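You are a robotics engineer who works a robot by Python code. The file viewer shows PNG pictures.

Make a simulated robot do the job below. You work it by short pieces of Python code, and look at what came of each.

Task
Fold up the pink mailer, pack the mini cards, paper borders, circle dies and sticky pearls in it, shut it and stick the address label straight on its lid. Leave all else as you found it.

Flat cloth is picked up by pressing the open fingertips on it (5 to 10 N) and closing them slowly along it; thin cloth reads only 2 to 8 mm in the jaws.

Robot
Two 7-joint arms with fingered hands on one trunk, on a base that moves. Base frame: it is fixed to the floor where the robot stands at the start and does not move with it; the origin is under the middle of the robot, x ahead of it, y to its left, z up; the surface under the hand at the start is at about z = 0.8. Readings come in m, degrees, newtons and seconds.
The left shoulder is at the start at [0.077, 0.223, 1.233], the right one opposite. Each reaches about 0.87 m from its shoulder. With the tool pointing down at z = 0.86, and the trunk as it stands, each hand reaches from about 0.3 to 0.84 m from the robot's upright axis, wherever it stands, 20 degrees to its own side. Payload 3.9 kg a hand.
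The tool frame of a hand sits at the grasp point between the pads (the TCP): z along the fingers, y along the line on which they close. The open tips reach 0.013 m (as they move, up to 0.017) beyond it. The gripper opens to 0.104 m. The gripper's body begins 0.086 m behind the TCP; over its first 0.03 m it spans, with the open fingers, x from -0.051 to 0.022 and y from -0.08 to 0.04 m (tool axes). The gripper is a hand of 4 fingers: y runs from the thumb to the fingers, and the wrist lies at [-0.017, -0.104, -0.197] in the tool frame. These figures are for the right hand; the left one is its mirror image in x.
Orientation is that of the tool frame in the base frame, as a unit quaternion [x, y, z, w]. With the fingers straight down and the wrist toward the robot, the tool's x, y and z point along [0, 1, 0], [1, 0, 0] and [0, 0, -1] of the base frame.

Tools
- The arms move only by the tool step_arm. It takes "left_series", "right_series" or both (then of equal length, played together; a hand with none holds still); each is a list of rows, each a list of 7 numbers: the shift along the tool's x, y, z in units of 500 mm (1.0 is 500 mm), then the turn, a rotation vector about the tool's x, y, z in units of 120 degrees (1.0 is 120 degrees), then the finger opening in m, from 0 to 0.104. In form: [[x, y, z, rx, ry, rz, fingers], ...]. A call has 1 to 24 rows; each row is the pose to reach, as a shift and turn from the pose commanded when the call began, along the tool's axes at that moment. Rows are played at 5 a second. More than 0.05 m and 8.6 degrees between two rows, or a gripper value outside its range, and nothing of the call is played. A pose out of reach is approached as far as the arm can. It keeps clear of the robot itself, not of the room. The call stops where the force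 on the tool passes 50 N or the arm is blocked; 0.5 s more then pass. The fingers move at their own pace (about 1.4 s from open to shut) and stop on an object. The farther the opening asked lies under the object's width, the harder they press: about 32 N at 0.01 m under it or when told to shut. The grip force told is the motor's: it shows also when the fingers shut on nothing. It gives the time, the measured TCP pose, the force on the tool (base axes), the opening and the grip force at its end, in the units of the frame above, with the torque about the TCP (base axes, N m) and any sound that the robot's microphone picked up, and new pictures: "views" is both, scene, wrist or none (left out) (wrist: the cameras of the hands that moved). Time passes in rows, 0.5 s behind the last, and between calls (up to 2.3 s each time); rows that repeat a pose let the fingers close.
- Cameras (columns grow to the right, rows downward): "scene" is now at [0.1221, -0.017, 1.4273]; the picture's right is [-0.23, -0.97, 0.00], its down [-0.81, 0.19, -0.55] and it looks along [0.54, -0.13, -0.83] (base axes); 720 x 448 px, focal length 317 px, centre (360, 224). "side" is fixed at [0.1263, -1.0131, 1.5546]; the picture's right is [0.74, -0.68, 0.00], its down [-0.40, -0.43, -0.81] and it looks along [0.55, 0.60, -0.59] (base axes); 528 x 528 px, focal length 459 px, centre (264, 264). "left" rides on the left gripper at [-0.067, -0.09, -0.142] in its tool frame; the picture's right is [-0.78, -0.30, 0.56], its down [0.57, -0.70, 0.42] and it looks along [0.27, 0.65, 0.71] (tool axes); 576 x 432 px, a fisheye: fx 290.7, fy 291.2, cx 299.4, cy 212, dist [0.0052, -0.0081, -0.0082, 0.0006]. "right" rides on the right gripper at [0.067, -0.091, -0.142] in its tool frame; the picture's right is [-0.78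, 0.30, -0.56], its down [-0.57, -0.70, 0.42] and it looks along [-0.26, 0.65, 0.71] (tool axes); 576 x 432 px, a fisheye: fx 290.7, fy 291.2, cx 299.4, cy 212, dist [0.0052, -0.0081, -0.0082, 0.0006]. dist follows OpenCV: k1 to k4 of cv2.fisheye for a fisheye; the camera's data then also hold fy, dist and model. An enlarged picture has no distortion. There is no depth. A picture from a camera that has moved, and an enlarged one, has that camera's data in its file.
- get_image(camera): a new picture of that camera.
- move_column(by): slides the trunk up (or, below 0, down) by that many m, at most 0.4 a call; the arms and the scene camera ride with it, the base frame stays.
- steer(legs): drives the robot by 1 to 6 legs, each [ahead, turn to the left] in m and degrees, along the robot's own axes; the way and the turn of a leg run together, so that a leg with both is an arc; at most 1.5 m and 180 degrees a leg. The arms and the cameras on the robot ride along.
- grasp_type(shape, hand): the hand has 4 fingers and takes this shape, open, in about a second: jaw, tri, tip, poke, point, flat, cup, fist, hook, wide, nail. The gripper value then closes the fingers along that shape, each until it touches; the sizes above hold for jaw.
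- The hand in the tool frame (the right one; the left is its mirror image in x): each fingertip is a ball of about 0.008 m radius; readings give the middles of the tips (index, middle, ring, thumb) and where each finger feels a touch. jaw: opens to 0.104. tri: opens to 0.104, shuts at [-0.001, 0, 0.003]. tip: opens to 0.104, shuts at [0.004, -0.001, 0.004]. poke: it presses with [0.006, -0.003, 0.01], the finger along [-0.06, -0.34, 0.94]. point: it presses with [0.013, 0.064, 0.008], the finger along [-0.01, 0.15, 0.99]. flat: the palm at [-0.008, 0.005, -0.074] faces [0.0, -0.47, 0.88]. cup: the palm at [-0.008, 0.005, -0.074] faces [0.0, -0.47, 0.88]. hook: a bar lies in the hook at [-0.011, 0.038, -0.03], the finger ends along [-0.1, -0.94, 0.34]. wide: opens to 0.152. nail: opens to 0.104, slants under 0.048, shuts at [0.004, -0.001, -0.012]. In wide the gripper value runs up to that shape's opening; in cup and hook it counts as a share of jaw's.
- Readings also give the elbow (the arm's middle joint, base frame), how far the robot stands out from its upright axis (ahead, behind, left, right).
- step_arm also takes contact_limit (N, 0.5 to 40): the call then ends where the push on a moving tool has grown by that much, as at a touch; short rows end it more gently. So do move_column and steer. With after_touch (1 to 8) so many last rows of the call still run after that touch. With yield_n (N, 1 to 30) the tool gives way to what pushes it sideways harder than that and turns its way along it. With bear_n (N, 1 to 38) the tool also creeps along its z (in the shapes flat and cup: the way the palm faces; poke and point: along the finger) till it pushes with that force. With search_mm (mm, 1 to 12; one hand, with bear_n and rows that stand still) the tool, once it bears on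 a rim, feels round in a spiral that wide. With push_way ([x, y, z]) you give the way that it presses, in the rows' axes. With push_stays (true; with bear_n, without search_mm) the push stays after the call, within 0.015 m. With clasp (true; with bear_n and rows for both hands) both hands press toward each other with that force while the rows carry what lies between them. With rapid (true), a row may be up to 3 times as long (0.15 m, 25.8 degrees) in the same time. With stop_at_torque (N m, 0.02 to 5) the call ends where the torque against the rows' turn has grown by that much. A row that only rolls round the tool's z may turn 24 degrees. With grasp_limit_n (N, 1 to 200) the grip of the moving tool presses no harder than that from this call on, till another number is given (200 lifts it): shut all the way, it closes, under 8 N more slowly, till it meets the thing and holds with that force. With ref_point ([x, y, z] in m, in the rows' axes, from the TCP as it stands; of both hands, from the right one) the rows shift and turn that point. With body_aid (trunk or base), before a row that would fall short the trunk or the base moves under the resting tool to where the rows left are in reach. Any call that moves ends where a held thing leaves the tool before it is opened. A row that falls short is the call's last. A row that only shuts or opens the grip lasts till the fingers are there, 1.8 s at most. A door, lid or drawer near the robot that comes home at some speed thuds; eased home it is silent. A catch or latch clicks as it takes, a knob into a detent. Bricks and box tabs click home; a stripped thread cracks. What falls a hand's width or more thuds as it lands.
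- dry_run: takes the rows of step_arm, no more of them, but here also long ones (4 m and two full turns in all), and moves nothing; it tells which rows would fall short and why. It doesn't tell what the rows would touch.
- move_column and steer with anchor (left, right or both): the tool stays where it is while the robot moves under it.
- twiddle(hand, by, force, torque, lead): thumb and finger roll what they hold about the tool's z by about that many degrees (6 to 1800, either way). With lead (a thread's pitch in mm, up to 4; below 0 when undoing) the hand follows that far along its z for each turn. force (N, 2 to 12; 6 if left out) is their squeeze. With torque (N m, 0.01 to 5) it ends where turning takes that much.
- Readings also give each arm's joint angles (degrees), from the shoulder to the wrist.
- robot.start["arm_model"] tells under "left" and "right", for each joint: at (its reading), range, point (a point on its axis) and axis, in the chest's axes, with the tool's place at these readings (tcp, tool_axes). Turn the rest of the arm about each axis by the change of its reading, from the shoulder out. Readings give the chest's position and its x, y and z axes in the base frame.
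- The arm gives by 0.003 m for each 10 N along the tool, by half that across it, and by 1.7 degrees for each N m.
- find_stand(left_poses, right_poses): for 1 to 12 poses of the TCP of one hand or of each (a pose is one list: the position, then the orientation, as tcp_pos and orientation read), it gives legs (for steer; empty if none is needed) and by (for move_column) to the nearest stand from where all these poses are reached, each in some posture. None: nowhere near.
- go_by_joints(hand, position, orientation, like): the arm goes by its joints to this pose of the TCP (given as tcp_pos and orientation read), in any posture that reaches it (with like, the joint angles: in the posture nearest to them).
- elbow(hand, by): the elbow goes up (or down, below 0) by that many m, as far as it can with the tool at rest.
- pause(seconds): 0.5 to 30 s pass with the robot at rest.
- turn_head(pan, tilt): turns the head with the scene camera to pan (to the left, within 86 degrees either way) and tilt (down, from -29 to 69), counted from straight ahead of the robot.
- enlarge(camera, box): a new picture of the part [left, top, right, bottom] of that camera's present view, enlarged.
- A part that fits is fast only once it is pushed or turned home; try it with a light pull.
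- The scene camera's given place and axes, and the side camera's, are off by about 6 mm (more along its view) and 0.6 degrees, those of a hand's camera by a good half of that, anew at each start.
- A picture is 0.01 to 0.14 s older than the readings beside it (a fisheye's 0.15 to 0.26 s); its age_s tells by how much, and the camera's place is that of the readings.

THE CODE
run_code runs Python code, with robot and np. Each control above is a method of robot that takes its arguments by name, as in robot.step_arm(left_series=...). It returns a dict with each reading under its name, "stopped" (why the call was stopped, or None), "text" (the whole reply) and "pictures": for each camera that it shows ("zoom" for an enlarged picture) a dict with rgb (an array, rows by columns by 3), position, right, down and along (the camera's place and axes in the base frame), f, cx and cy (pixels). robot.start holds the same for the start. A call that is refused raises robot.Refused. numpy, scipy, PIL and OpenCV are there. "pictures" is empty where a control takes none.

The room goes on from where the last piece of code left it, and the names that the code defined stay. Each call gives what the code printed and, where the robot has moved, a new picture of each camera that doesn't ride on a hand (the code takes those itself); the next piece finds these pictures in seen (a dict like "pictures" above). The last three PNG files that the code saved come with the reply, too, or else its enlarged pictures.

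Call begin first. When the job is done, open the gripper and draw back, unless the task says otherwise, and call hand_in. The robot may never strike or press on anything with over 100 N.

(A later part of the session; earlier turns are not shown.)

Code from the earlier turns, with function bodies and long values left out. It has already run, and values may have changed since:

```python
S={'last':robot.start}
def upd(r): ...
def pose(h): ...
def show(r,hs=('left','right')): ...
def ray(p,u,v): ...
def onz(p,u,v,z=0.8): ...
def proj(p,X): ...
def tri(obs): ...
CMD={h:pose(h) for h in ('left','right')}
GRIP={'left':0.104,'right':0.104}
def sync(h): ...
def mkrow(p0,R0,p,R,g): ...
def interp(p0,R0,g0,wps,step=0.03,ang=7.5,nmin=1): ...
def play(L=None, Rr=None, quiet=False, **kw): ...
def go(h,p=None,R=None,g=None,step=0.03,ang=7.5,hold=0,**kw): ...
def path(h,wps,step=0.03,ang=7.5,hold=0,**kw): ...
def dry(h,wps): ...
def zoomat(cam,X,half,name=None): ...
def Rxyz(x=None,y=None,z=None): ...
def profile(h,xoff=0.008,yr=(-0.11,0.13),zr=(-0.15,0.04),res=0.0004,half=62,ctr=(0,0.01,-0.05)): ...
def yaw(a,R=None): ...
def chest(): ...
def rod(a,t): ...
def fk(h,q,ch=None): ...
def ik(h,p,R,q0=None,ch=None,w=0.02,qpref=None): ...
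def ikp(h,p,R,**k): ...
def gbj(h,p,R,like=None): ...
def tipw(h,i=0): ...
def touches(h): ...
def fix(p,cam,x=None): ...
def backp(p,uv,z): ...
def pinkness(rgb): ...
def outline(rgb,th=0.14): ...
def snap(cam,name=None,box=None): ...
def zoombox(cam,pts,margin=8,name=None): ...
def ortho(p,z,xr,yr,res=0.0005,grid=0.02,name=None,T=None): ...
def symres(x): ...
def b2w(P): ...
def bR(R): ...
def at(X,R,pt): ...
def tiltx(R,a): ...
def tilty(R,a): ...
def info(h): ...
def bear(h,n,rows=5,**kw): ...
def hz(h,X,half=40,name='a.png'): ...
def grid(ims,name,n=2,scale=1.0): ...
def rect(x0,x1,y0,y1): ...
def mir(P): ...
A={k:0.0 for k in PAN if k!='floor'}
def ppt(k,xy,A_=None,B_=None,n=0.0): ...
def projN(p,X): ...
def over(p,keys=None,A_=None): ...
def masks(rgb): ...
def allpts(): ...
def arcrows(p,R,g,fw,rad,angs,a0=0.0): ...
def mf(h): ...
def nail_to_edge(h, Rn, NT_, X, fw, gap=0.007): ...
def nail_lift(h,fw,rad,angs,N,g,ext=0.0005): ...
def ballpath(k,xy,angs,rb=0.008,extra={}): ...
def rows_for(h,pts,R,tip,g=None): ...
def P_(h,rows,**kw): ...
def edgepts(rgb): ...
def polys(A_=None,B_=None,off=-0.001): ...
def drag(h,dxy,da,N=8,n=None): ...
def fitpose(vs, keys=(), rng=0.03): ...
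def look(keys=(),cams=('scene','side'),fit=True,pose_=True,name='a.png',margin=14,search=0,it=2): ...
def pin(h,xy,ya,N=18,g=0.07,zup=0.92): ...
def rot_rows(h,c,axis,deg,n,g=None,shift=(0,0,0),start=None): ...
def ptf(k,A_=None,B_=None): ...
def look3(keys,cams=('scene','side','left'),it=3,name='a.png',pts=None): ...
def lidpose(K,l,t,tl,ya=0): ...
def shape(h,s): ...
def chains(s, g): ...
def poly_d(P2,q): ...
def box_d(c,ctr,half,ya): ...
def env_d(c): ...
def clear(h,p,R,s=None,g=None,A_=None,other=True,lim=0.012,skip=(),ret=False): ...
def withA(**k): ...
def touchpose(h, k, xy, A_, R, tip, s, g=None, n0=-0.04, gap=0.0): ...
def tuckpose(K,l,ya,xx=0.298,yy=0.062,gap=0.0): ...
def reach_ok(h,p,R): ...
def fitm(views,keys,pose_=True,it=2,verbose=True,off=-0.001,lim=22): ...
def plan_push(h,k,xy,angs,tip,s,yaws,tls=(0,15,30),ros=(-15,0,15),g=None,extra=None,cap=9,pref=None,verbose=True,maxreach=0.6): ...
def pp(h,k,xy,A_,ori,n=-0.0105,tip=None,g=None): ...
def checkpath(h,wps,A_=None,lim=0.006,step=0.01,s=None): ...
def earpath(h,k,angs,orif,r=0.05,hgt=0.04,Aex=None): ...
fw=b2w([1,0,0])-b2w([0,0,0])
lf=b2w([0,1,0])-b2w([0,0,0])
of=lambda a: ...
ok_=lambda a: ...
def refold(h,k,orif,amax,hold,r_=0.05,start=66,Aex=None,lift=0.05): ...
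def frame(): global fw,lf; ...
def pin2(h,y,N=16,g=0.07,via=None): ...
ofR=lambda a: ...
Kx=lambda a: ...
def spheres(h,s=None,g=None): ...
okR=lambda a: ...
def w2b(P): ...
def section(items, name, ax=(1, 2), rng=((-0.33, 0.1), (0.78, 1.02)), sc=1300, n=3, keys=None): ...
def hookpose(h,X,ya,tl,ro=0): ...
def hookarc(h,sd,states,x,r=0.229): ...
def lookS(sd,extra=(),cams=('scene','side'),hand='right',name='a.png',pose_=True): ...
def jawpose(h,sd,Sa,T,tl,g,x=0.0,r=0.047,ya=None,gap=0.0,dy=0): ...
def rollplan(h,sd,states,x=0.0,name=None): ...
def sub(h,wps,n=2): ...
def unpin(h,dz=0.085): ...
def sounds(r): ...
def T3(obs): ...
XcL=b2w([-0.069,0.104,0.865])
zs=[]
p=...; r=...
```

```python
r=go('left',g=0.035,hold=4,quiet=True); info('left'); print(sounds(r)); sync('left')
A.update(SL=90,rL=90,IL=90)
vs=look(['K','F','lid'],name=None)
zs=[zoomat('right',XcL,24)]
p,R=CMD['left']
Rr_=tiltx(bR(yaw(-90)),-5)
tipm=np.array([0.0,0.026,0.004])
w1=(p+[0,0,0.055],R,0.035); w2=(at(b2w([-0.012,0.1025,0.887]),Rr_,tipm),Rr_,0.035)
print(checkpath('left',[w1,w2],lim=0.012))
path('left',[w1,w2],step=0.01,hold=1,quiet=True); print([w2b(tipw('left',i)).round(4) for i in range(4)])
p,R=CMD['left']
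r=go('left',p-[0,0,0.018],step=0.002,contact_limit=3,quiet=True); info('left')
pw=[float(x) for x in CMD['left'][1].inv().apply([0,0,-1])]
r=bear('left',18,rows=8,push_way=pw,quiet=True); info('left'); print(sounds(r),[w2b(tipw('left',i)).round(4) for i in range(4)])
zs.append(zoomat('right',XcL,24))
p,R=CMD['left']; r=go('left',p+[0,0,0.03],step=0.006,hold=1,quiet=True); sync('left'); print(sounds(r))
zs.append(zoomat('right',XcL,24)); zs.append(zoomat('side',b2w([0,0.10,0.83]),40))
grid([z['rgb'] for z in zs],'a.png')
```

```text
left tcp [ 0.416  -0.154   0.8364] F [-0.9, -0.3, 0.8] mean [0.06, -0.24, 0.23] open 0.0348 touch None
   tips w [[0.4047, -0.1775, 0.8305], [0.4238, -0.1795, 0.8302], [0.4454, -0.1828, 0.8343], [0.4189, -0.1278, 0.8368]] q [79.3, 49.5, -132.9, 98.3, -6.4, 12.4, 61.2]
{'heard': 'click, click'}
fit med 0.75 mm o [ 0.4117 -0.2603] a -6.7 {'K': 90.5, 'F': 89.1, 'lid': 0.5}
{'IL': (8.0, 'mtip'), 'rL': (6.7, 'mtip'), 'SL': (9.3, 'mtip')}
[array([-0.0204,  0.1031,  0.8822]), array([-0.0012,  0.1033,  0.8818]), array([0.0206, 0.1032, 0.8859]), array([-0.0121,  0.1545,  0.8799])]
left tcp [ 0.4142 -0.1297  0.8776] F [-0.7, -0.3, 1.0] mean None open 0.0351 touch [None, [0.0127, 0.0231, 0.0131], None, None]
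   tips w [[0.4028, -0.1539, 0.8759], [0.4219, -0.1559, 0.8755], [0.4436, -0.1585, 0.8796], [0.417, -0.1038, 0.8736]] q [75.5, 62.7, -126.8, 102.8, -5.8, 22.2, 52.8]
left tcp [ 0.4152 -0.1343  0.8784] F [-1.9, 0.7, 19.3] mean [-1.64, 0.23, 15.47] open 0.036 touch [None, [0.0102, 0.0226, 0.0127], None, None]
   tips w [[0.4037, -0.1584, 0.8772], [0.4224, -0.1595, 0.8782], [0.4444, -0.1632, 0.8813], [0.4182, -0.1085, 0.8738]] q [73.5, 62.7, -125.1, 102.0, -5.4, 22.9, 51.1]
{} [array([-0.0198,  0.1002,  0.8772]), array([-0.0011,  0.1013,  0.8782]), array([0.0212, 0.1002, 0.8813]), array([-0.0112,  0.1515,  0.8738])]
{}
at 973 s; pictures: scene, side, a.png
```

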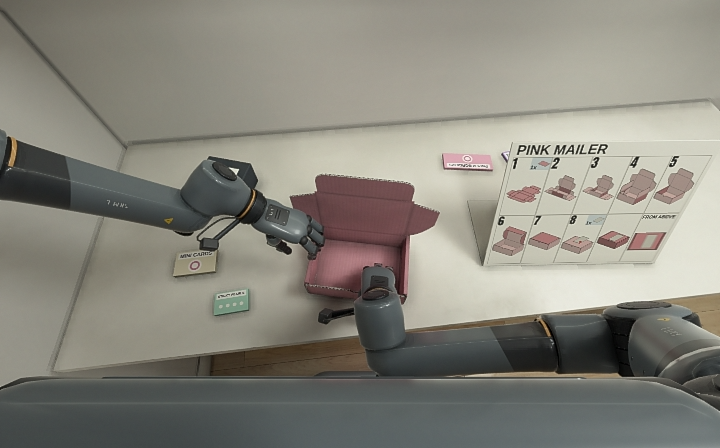

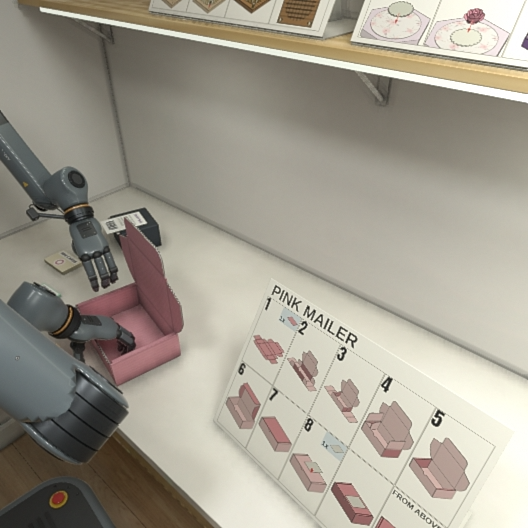

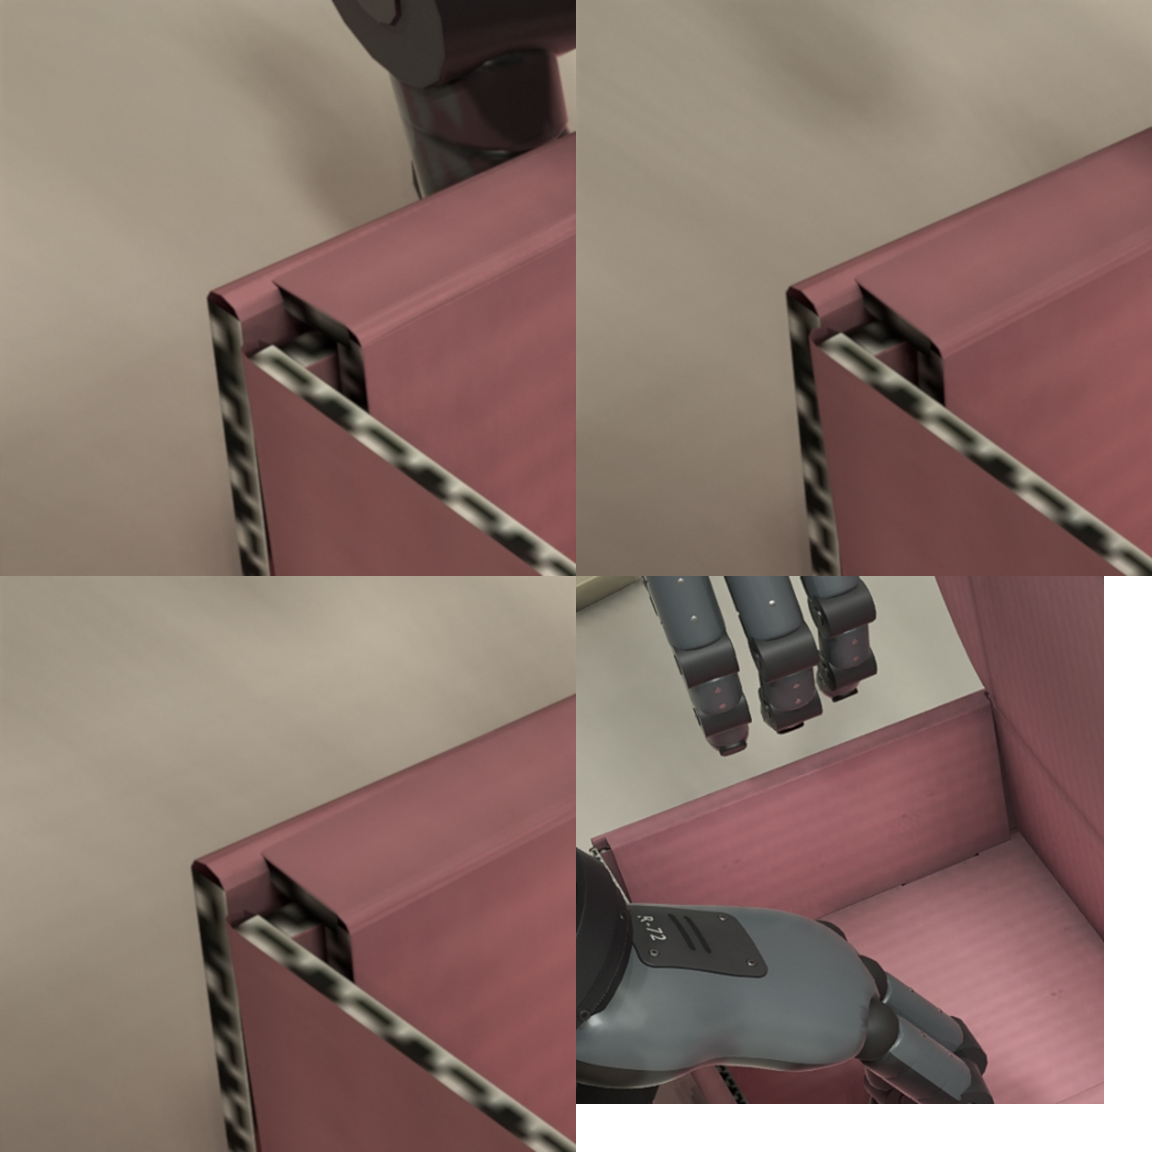

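```python
unpin('right',dz=0.10)
p,R=CMD['right']
wr=[(np.array([0.36,-0.42,0.96]),tiltx(yaw(15),0),0.07)]
print(checkpath('right',wr,lim=0.02),dry('right',wr)); path('right',wr,step=0.025,quiet=True); info('right')
p,R=CMD['left']
wl=[(p+[-0.01,0.03,0.03],tiltx(yaw(-75),-15),0.06),(np.array([0.37,-0.04,0.96]),tiltx(yaw(-35),-10),0.09),(np.array([0.36,0.0,0.96]),yaw(0),0.1)]
print(checkpath('left',wl,lim=0.02),dry('left',wl)); path('left',wl,step=0.025,quiet=True); info('left'); print(S['last']['left_elbow'])
vs=look(['K','F','lid','dL','dR','tuck'],name='b.png')
pts=[[x,y,0.81] for x in(0.28,0.48) for y in(-0.04,0.20)]
v1=zoombox('scene',pts,4); v2=zoombox('side',pts,4); v3=snap('left')
grid([v1['rgb'],v2['rgb'],v3['rgb']],'a.png')
```

```text
{} every row is in reach
right fingertips at the last pose, as now bent (base frame): [[0.396, -0.399, 0.956], [0.403, -0.42, 0.956], [0.409, -0.441, 0.96], [0.316, -0.432, 0.957]]
right tcp [ 0.359  -0.4207  0.9597] F [0.9, -0.1, 0.0] mean None open 0.0705 touch None
   tips w [[0.3967, -0.3993, 0.9552], [0.4038, -0.4188, 0.9556], [0.4089, -0.4414, 0.9592], [0.3174, -0.4325, 0.9566]] q [-36.3, 4.9, -25.5, 144.0, -5.2, -72.5, -4.4]
{} every row is in reach
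left fingertips at the last pose, as now bent (base frame): [[0.384, -0.008, 0.956], [0.385, 0.012, 0.956], [0.384, 0.033, 0.96], [0.333, 0.0, 0.958]]
left tcp [ 0.3608 -0.0007  0.9592] F [-0.4, 0.7, 0.5] mean None open 0.1005 touch None
   tips w [[0.4174, -0.0118, 0.956], [0.4189, 0.011, 0.955], [0.418, 0.0348, 0.9595], [0.301, -0.0014, 0.9576]] q [78.1, 98.6, -143.2, 143.7, -19.2, -48.2, 117.8]
[0.1536, 0.2474, 1.3919]
fit med 0.51 mm o [ 0.412 -0.26 ] a -6.8 {'K': 91.5, 'F': 88.9, 'lid': -1.7, 'dL': 0.3, 'dR': 0.6, 'tuck': 3.3}
at 983 s; pictures: scene, side, b.png, a.png
```

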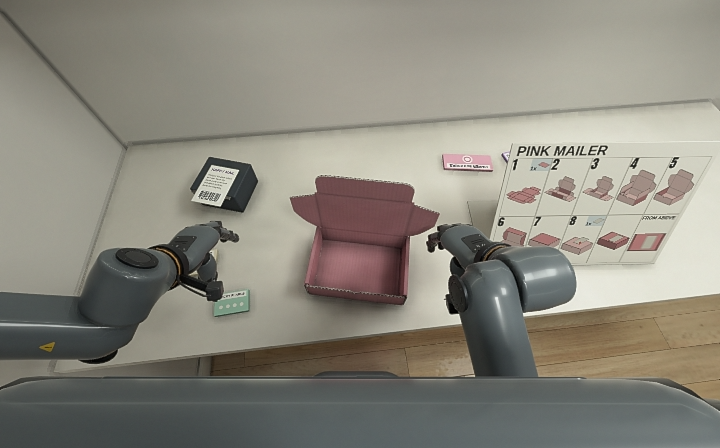

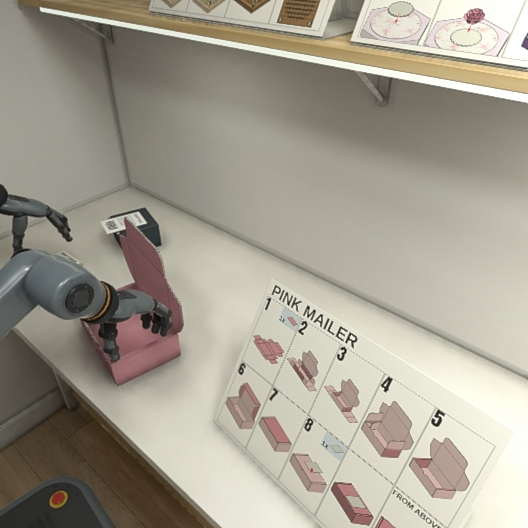

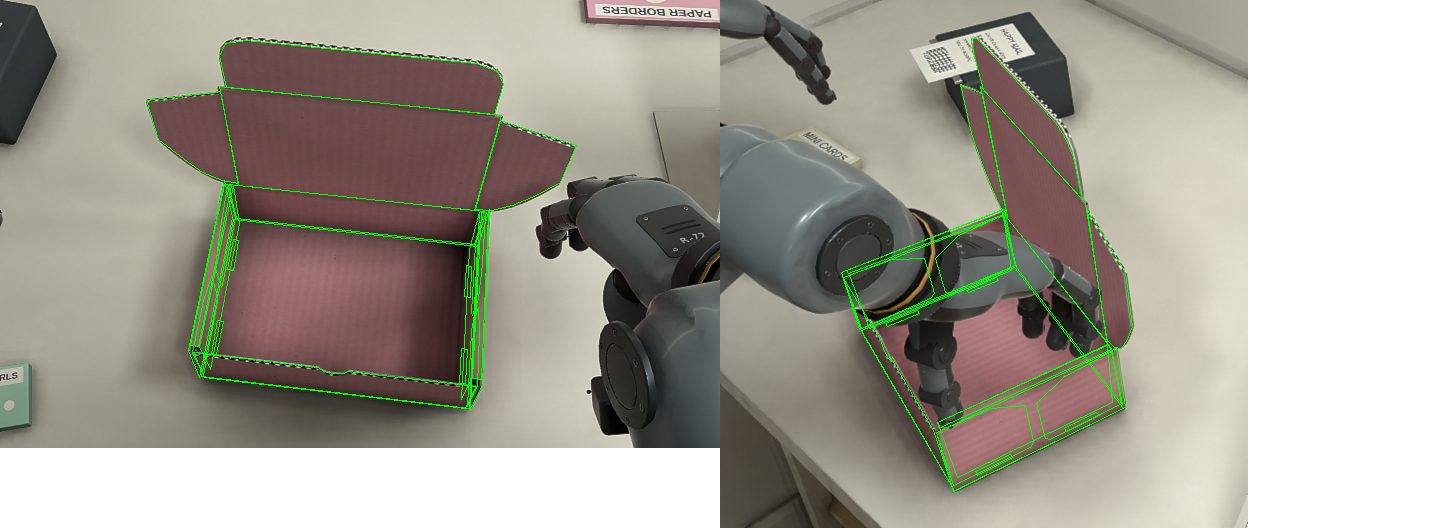

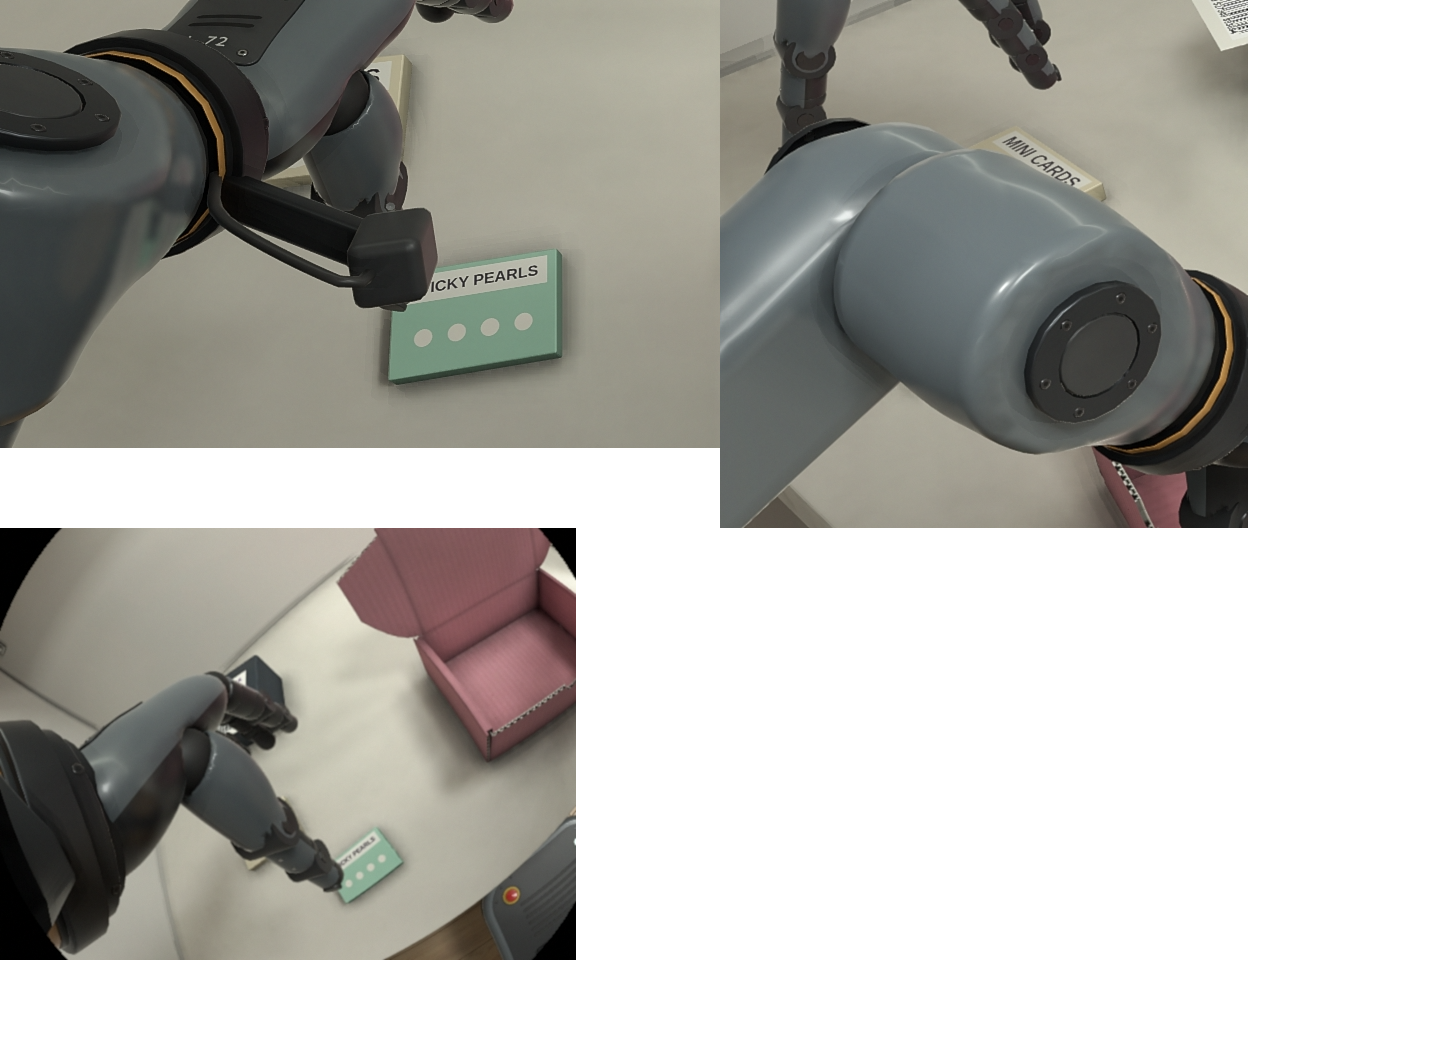

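```python
go('left',np.array([0.44,0.20,0.93]),yaw(5),step=0.03,quiet=True); info('left'); print(S['last']['left_elbow'])
r=upd(robot.elbow(hand='left',by=-0.25)); sync('left'); info('left'); print(S['last']['left_elbow'],r['stopped'])
wr=[(np.array([0.36,-0.47,0.90]),tiltx(yaw(15),0),0.07)]
print(checkpath('right',wr,lim=0.04)); path('right',wr,step=0.025,quiet=True); info('right')
v1=zoombox('scene',pts,4); v2=zoombox('side',pts,4); v3=zoombox('left',[[x,y,0.81] for x in(0.39,0.47) for y in(0.08,0.19)],4); v4=zoombox('left',[[x,y,0.81] for x in(0.30,0.37) for y in(-0.02,0.07)],4)
grid([v['rgb'] for v in (v1,v2,v3,v4)],'a.png')
```

```text
left tcp [0.4379 0.2001 0.9284] F [0.1, 0.6, 0.6] mean None open 0.1005 touch None
   tips w [[0.4952, 0.1939, 0.925], [0.4948, 0.2168, 0.924], [0.4918, 0.2404, 0.9286], [0.3784, 0.1942, 0.9269]] q [73.2, 105.8, -131.5, 110.0, -28.5, -11.7, 132.4]
[0.1219, 0.2532, 1.394]
left tcp [0.4404 0.1995 0.9294] F [0.5, -0.5, -0.3] mean None open 0.1005 touch None
   tips w [[0.4977, 0.1933, 0.9262], [0.4973, 0.2162, 0.9252], [0.4943, 0.2398, 0.9297], [0.3809, 0.1936, 0.9278]] q [-30.4, 95.3, -17.6, 116.3, 17.5, -21.1, 77.9]
[0.0607, 0.2609, 1.3351] None
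{'dR': (36.7, 'm1')}
right tcp [ 0.3578 -0.4704  0.9007] F [1.1, -0.1, 0.1] mean None open 0.0705 touch None
   tips w [[0.3955, -0.449, 0.8962], [0.4026, -0.4685, 0.8966], [0.4076, -0.4912, 0.9001], [0.3162, -0.4822, 0.8976]] q [-37.5, 14.0, -16.5, 136.8, 6.9, -60.9, -4.0]
at 990 s; pictures: scene, side, a.png
```

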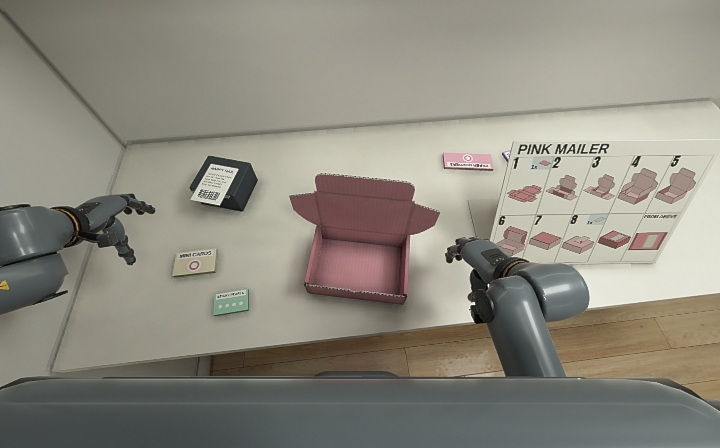

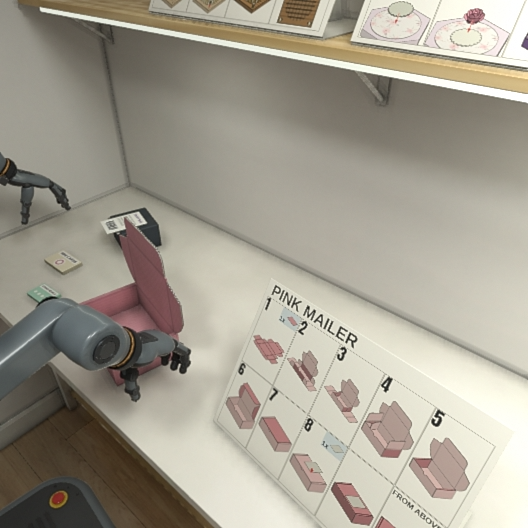

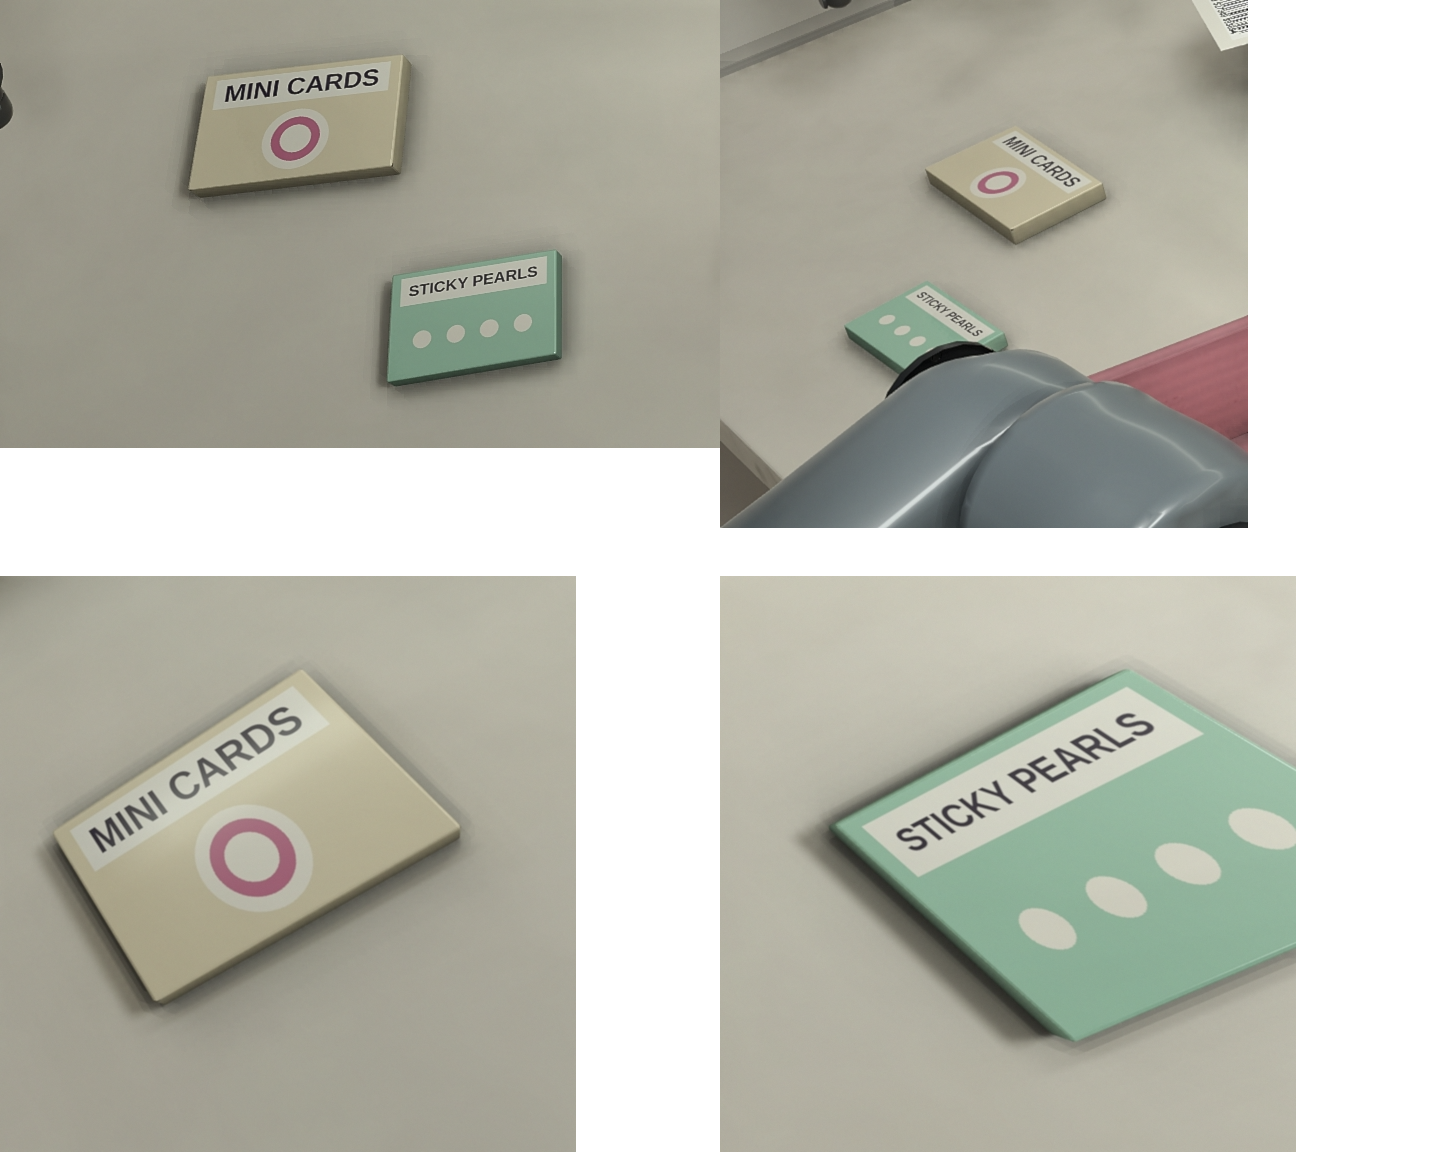

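```python
def rect(C):
    # C: back-left, back-right, front-right, front-left
    C=np.array(C); c=C.mean(0); u=(C[0]-C[1]+C[3]-C[2])/2; v=(C[0]-C[3]+C[1]-C[2])/2
    a=np.degrees(np.arctan2(-u[0],u[1])); a2=np.degrees(np.arctan2(v[1],v[0]))
    print('centre',c.round(4),'len %.4f wid %.4f yaw %.1f %.1f'%(np.linalg.norm(u[:2]),np.linalg.norm(v[:2]),a,a2)); return c,(a*2+a2)/3,np.linalg.norm(u[:2]),np.linalg.norm(v[:2])
C=[]
for o in [[(v1,208,75),(v2,297,125),(v3,53,256)],[(v1,404,55),(v2,384,184),(v3,303,93)],[(v1,392,166),(v2,293,230),(v3,461,250)],[(v1,188,190),(v2,205,170),(v3,156,425)]]:
    X,e=tri(o); C.append(X); print(X.round(4),np.round(e,4))
CARDS=rect(C)
C=[]
for o in [[(v1,393,275),(v2,207,281),(v4,109,251)],[(v1,556,250),(v2,286,334),(v4,410,92)],[(v1,388,381),(v2,124,327),(v4,355,466)]]:
    X,e=tri(o); C.append(X); print(X.round(4),np.round(e,4))
z=np.mean([c[2] for c in C]); C=[C[0],C[1],onz(v1,557,354,z),C[2]]
PEARLS=rect(C)
print(tri([(v1,400,174),(v2,297,244)]))
```

```text
[0.4509 0.1833 0.8102] [0.001  0.0006 0.0012]
[0.4632 0.0892 0.8093] [0.0006 0.0007 0.0007]
[0.4043 0.0817 0.8093] [0.0004 0.0008 0.0007]
[0.3913 0.1758 0.8094] [0.0006 0.0001 0.0005]
centre [0.4274 0.1325 0.8095] len 0.0950 wid 0.0597 yaw 7.6 7.3
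[0.3505 0.0708 0.8072] [0.0014 0.0005 0.0012]
[ 0.3631 -0.0041  0.8076] [0.0002 0.0006 0.0008]
[0.3014 0.061  0.8078] [0.001  0.0001 0.0009]
centre [0.3324 0.0286 0.8076] len 0.0756 wid 0.0497 yaw 9.8 10.9
(array([0.4041, 0.0808, 0.8002]), [0.00042194003508256043, 0.00042194003508258185])
at 990 s; pictures: none, as the robot has not moved
```

```python
_ch0=chains
def chains(s,g):
    if s=='tri':
        C=_ch0('jaw',g); C['r']=_ch0('tip',g)['r']; return C
    return _ch0(s,g)
c,ya,L_,W_=CARDS
Rk=tiltx(yaw(ya),-1)
go('left',np.array([c[0],c[1],0.87]),Rk,step=0.025,quiet=True)
shape('left','tri'); go('left',g=0.08,hold=3,quiet=True); sync('left')
go('left',np.array([c[0],c[1],0.828]),Rk,step=0.012,hold=2,quiet=True); info('left'); print(S['last']['left_fingertips'],S['last']['left_elbow'])
r=go('left',np.array([c[0],c[1],0.808]),step=0.002,contact_limit=2.5); info('left')
pp4=[[c[0]+x,c[1]+y,0.81] for x in(-0.06,0.06) for y in(-0.06,0.06)]
grid([zoombox(k,pp4,4)['rgb'] for k in('scene','side','left')],'a.png')
```

```text
left tri 0.1027 [[-0.0114, 0.0565, 0.0031], [0.0115, 0.0594, 0.0038], [0.0297, -0.0069, -0.0509], [-0.0004, -0.0601, 0.001]]
left tcp [0.4266 0.1324 0.827 ] F [-0.1, 0.3, -0.4] mean [0.03, -0.02, -0.14] open 0.0822 touch None
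   tips w [[0.4749, 0.1277, 0.8242], [0.4736, 0.1491, 0.8245], [0.4144, 0.1609, 0.8799], [0.3785, 0.1259, 0.8228]] q [-18.4, 67.4, -33.0, 108.7, -1.8, -31.7, 74.9]
[[-0.0109, 0.0472, 0.0037], [0.0105, 0.0487, 0.0034], [0.0298, -0.0074, -0.0531], [-0.0003, -0.0486, 0.0032]] [0.0389, 0.231, 1.1996]
t 997.9 stopped: stopped in row 10 (left hand): the force on the tool changed by as much as was asked; the commanded pose now lies on the row's line, as far along as the tool got
  left p [0.4269, 0.1322, 0.8127] q [0.658, 0.753, 0.004, 0.004] F [-1.4, 0.0, 3.4] open 0.0789 grip 6.7
left tcp [0.4269 0.1322 0.8127] F [-1.4, 0.0, 3.4] mean None open 0.0789 touch [None, None, None, [-0.0025, -0.0508, 0.012]]
   tips w [[0.4708, 0.1269, 0.8087], [0.4689, 0.1491, 0.8087], [0.4149, 0.1608, 0.8687], [0.3833, 0.1269, 0.8084]] q [-17.2, 65.3, -34.1, 106.1, -2.0, -31.3, 74.1]
at 998 s; pictures: scene, side, a.png
```

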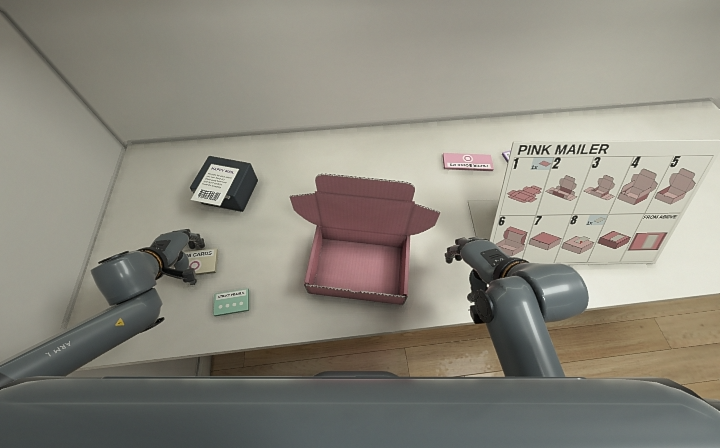

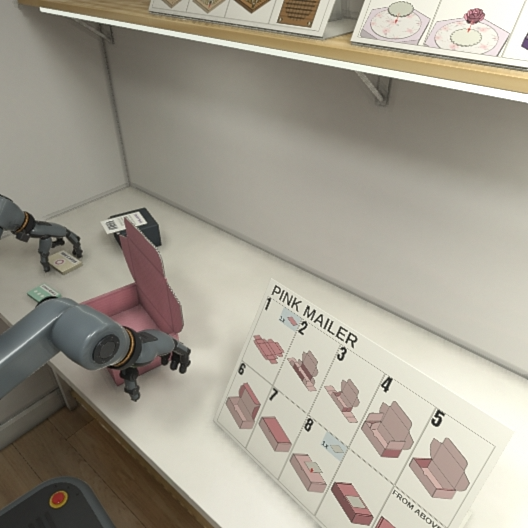

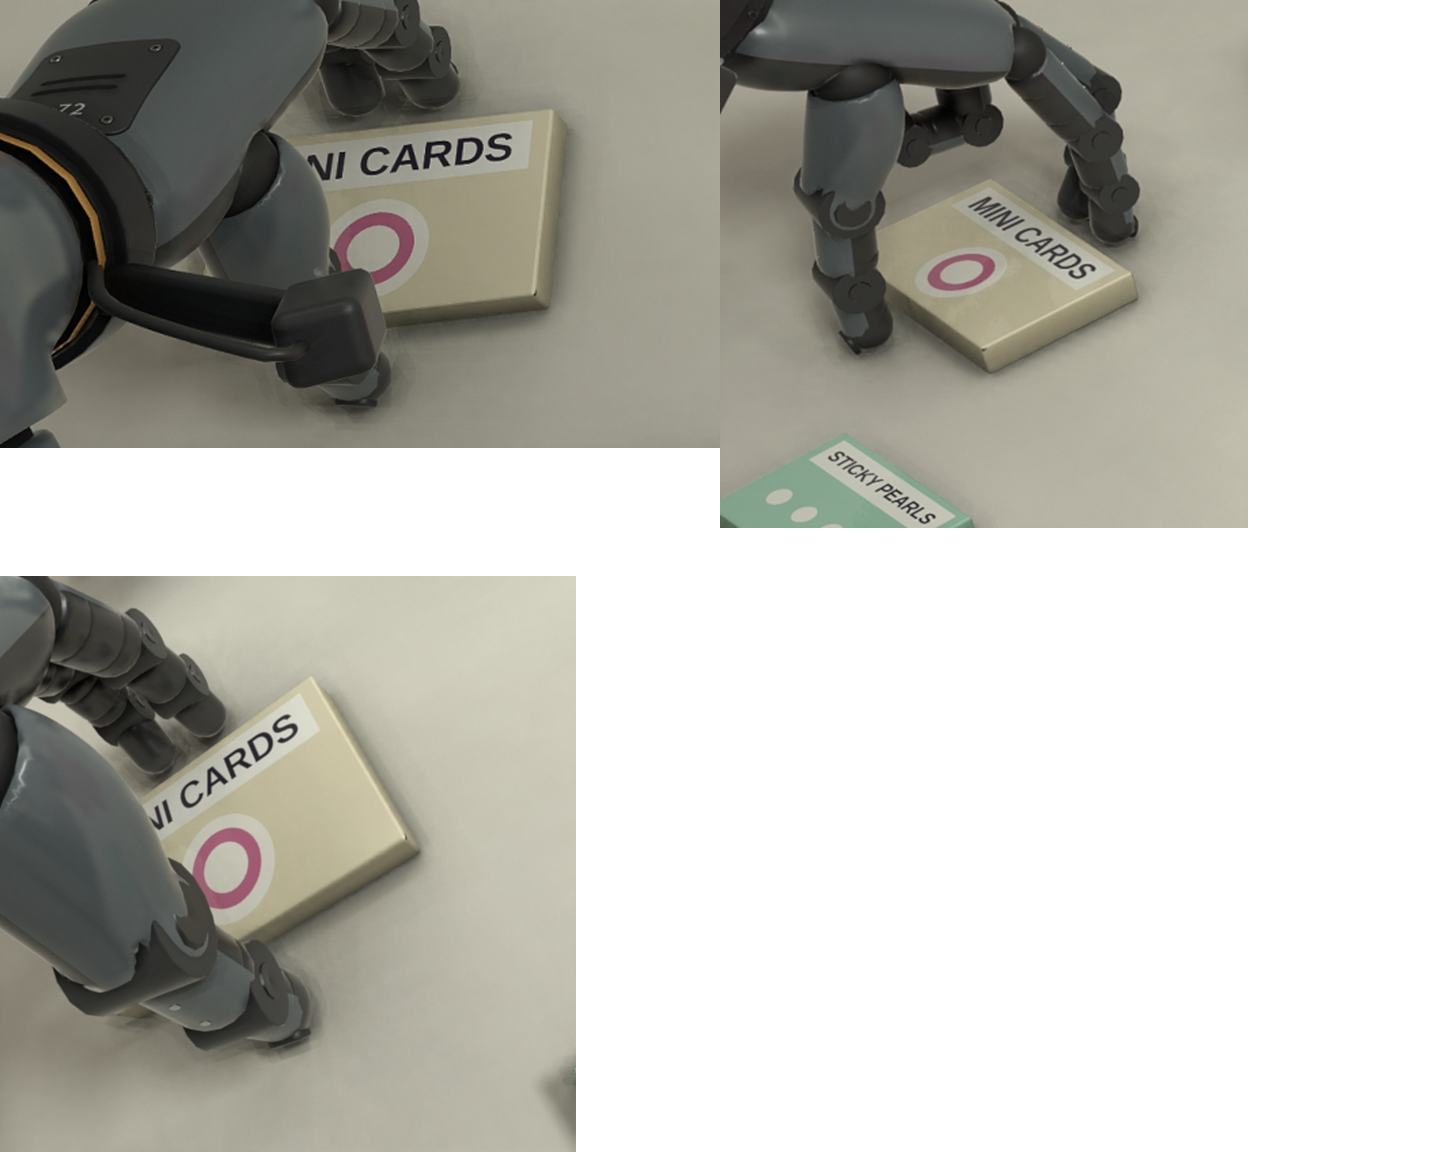

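```python
p,R=CMD['left']
r=P_('left',[(p,R,0.04)]*6,grasp_limit_n=10,bear_n=2); info('left'); print(r['left_fingertips'],r['left_grip_force'])
p,R=CMD['left']
r=go('left',p+[0,0,0.025],step=0.005,hold=2); info('left'); print(sounds(r))
pp4=[[c[0]+x,c[1]+y,0.825] for x in(-0.06,0.06) for y in(-0.06,0.06)]
vv=[zoombox(k,pp4,4) for k in('scene','side','left')]
grid([v['rgb'] for v in vv],'a.png')
```

```text
t 1000.1 stopped: None
  left p [0.4267, 0.1329, 0.8131] q [0.658, 0.753, 0.004, 0.004] F [-1.6, 0.4, 2.1] open 0.0538 grip 10.5
left tcp [0.4267 0.1329 0.8131] F [-1.6, 0.4, 2.1] mean [-0.67, -0.15, 2.03] open 0.0538 touch [[-0.0096, 0.0269, 0.004], [0.0115, 0.0261, 0.0037], None, [0.0004, -0.0364, 0.0048]]
   tips w [[0.4591, 0.127, 0.8095], [0.457, 0.1484, 0.8097], [0.416, 0.1619, 0.8756], [0.3875, 0.1279, 0.8096]] q [-17.3, 65.2, -34.0, 106.1, -2.1, -31.3, 74.1]
[[-0.0102, 0.0313, 0.004], [0.0113, 0.0321, 0.0038], [0.0301, -0.006, -0.0626], [0.0003, -0.0396, 0.0031]] 10.5
t 1001.7 stopped: None
  left p [0.4273, 0.1333, 0.837] q [0.658, 0.753, 0.004, 0.006] F [0.6, 0.2, -0.2] open 0.0535 grip 9.7
left tcp [0.4273 0.1333 0.837 ] F [0.6, 0.2, -0.2] mean [-0.41, -0.01, -0.31] open 0.0535 touch [[-0.0099, 0.0269, 0.004], [0.0111, 0.0263, 0.0038], None, [0.0009, -0.0346, 0.003]]
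   tips w [[0.4597, 0.1274, 0.8335], [0.4576, 0.1488, 0.8336], [0.4179, 0.162, 0.9002], [0.3881, 0.1283, 0.8333]] q [-19.0, 69.0, -32.0, 110.8, 0.2, -33.0, 74.5]
{}
at 1002 s; pictures: scene, side, a.png
```

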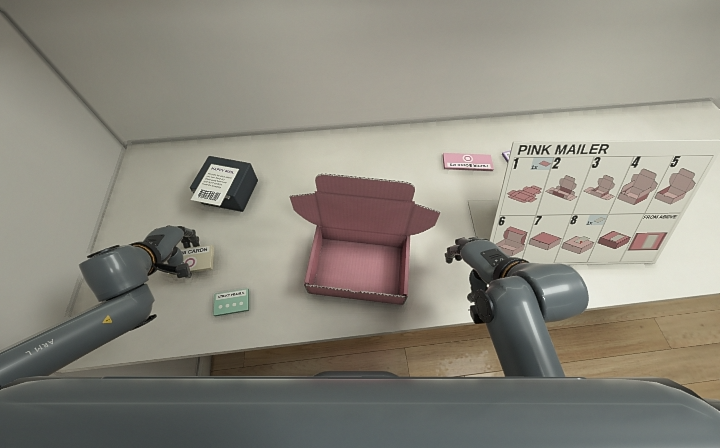

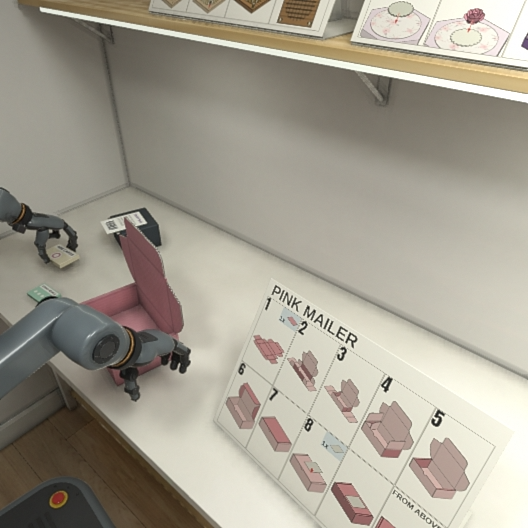

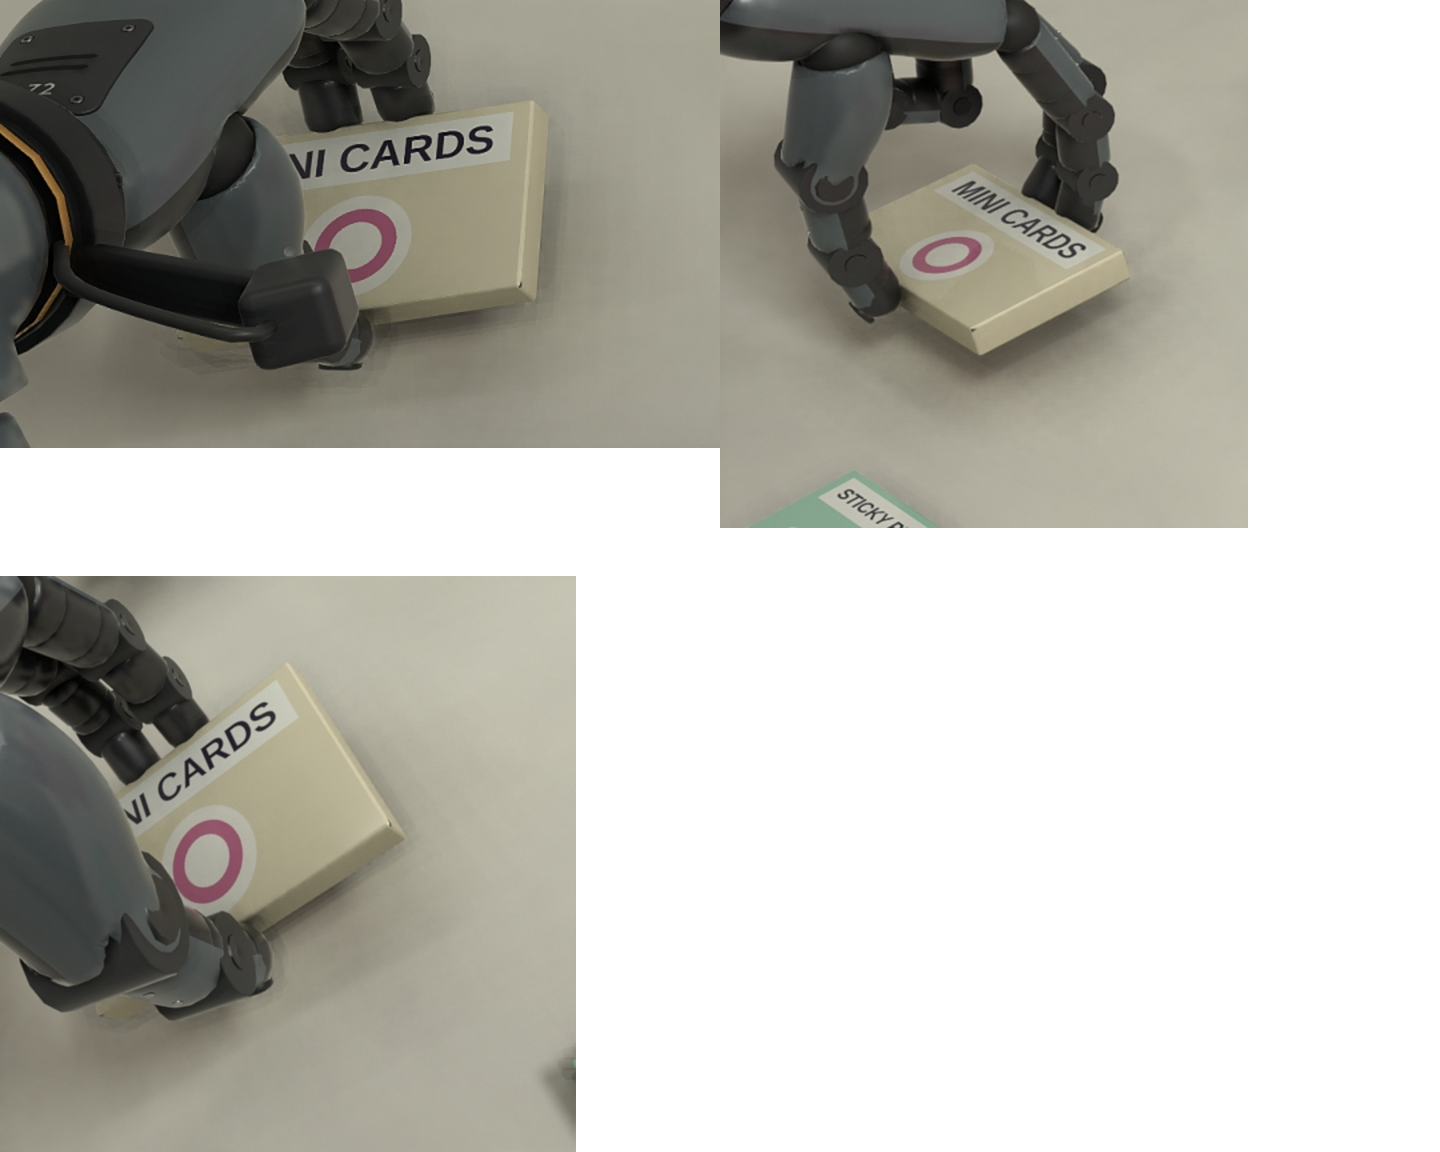

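```python
def put(h,xb,yb,zc,g_open,via=(),tl=-1,ya=0):
    Rb=tiltx(bR(yaw(ya)),tl); g=GRIP[h]
    wps=list(via)+[(b2w([xb-0.012,yb,0.905]),Rb,g),(b2w([xb,yb,0.875]),Rb,g),(b2w([xb,yb,zc+0.008]),Rb,g)]
    print('clear',checkpath(h,[(p,R,g_open) for p,R,_ in wps],lim=0.012),dry(h,wps))
    r=path(h,wps[:-2],step=0.022,hold=1); 
    if r['stopped']: return
    r=path(h,wps[-2:],step=0.008,contact_limit=3,hold=1)
    if r['stopped']: return
    r=go(h,b2w([xb,yb,zc-0.005]),step=0.002,contact_limit=2); info(h)
p,R=CMD['left']
put('left',0.003,0.0,0.8155,0.068,via=[(np.array([0.42,0.12,0.905]),R,0.04),(np.array([0.405,-0.10,0.91]),tiltx(yaw(0),-1),0.04)])
pb=[b2w([x,y,z]) for x in(-0.075,0.075) for y in(-0.11,0.11) for z in(0.8,0.87)]
grid([zoombox(k,pb,4)['rgb'] for k in('scene','left')],'a.png')
```

```text
clear {'lid': (1.7, 'm1'), 'K': (1.8, 'm1'), 'floor': (8.7, 'mtip'), 'table': (10.7, 'mtip')} every row is in reach
left fingertips at the last pose, as now bent (base frame): [[0.446, -0.275, 0.819], [0.448, -0.254, 0.819], [0.412, -0.23, 0.886], [0.375, -0.256, 0.819]]
t 1007.0 stopped: None
  left p [0.4032, -0.2598, 0.9025] q [0.747, 0.664, 0.006, 0.007] F [0.7, -0.6, -0.5] open 0.0535 grip 9.7
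t 1010.7 stopped: None
  left p [0.4151, -0.2611, 0.8238] q [0.747, 0.664, 0.007, 0.007] F [0.5, -0.2, 0.0] open 0.0531 grip 10.5
t 1012.4 stopped: stopped in row 6 (left hand): the force on the tool changed by as much as was asked; the commanded pose now lies on the row's line, as far along as the tool got
  left p [0.4153, -0.2606, 0.8154] q [0.747, 0.664, 0.006, 0.007] F [0.3, 0.4, 0.2] open 0.053 grip 10.3
left tcp [ 0.4153 -0.2606  0.8154] F [0.3, 0.4, 0.2] mean None open 0.053 touch [[-0.0102, 0.0263, 0.0048], [0.0114, 0.0258, 0.0033], None, [0.0011, -0.0344, 0.003]]
   tips w [[0.4462, -0.2738, 0.8115], [0.4486, -0.2532, 0.8122], [0.4134, -0.2301, 0.879], [0.376, -0.2549, 0.8115]] q [9.3, 24.9, -69.2, 101.3, -19.7, -66.9, 74.2]
at 1012 s; pictures: scene, side, a.png
```

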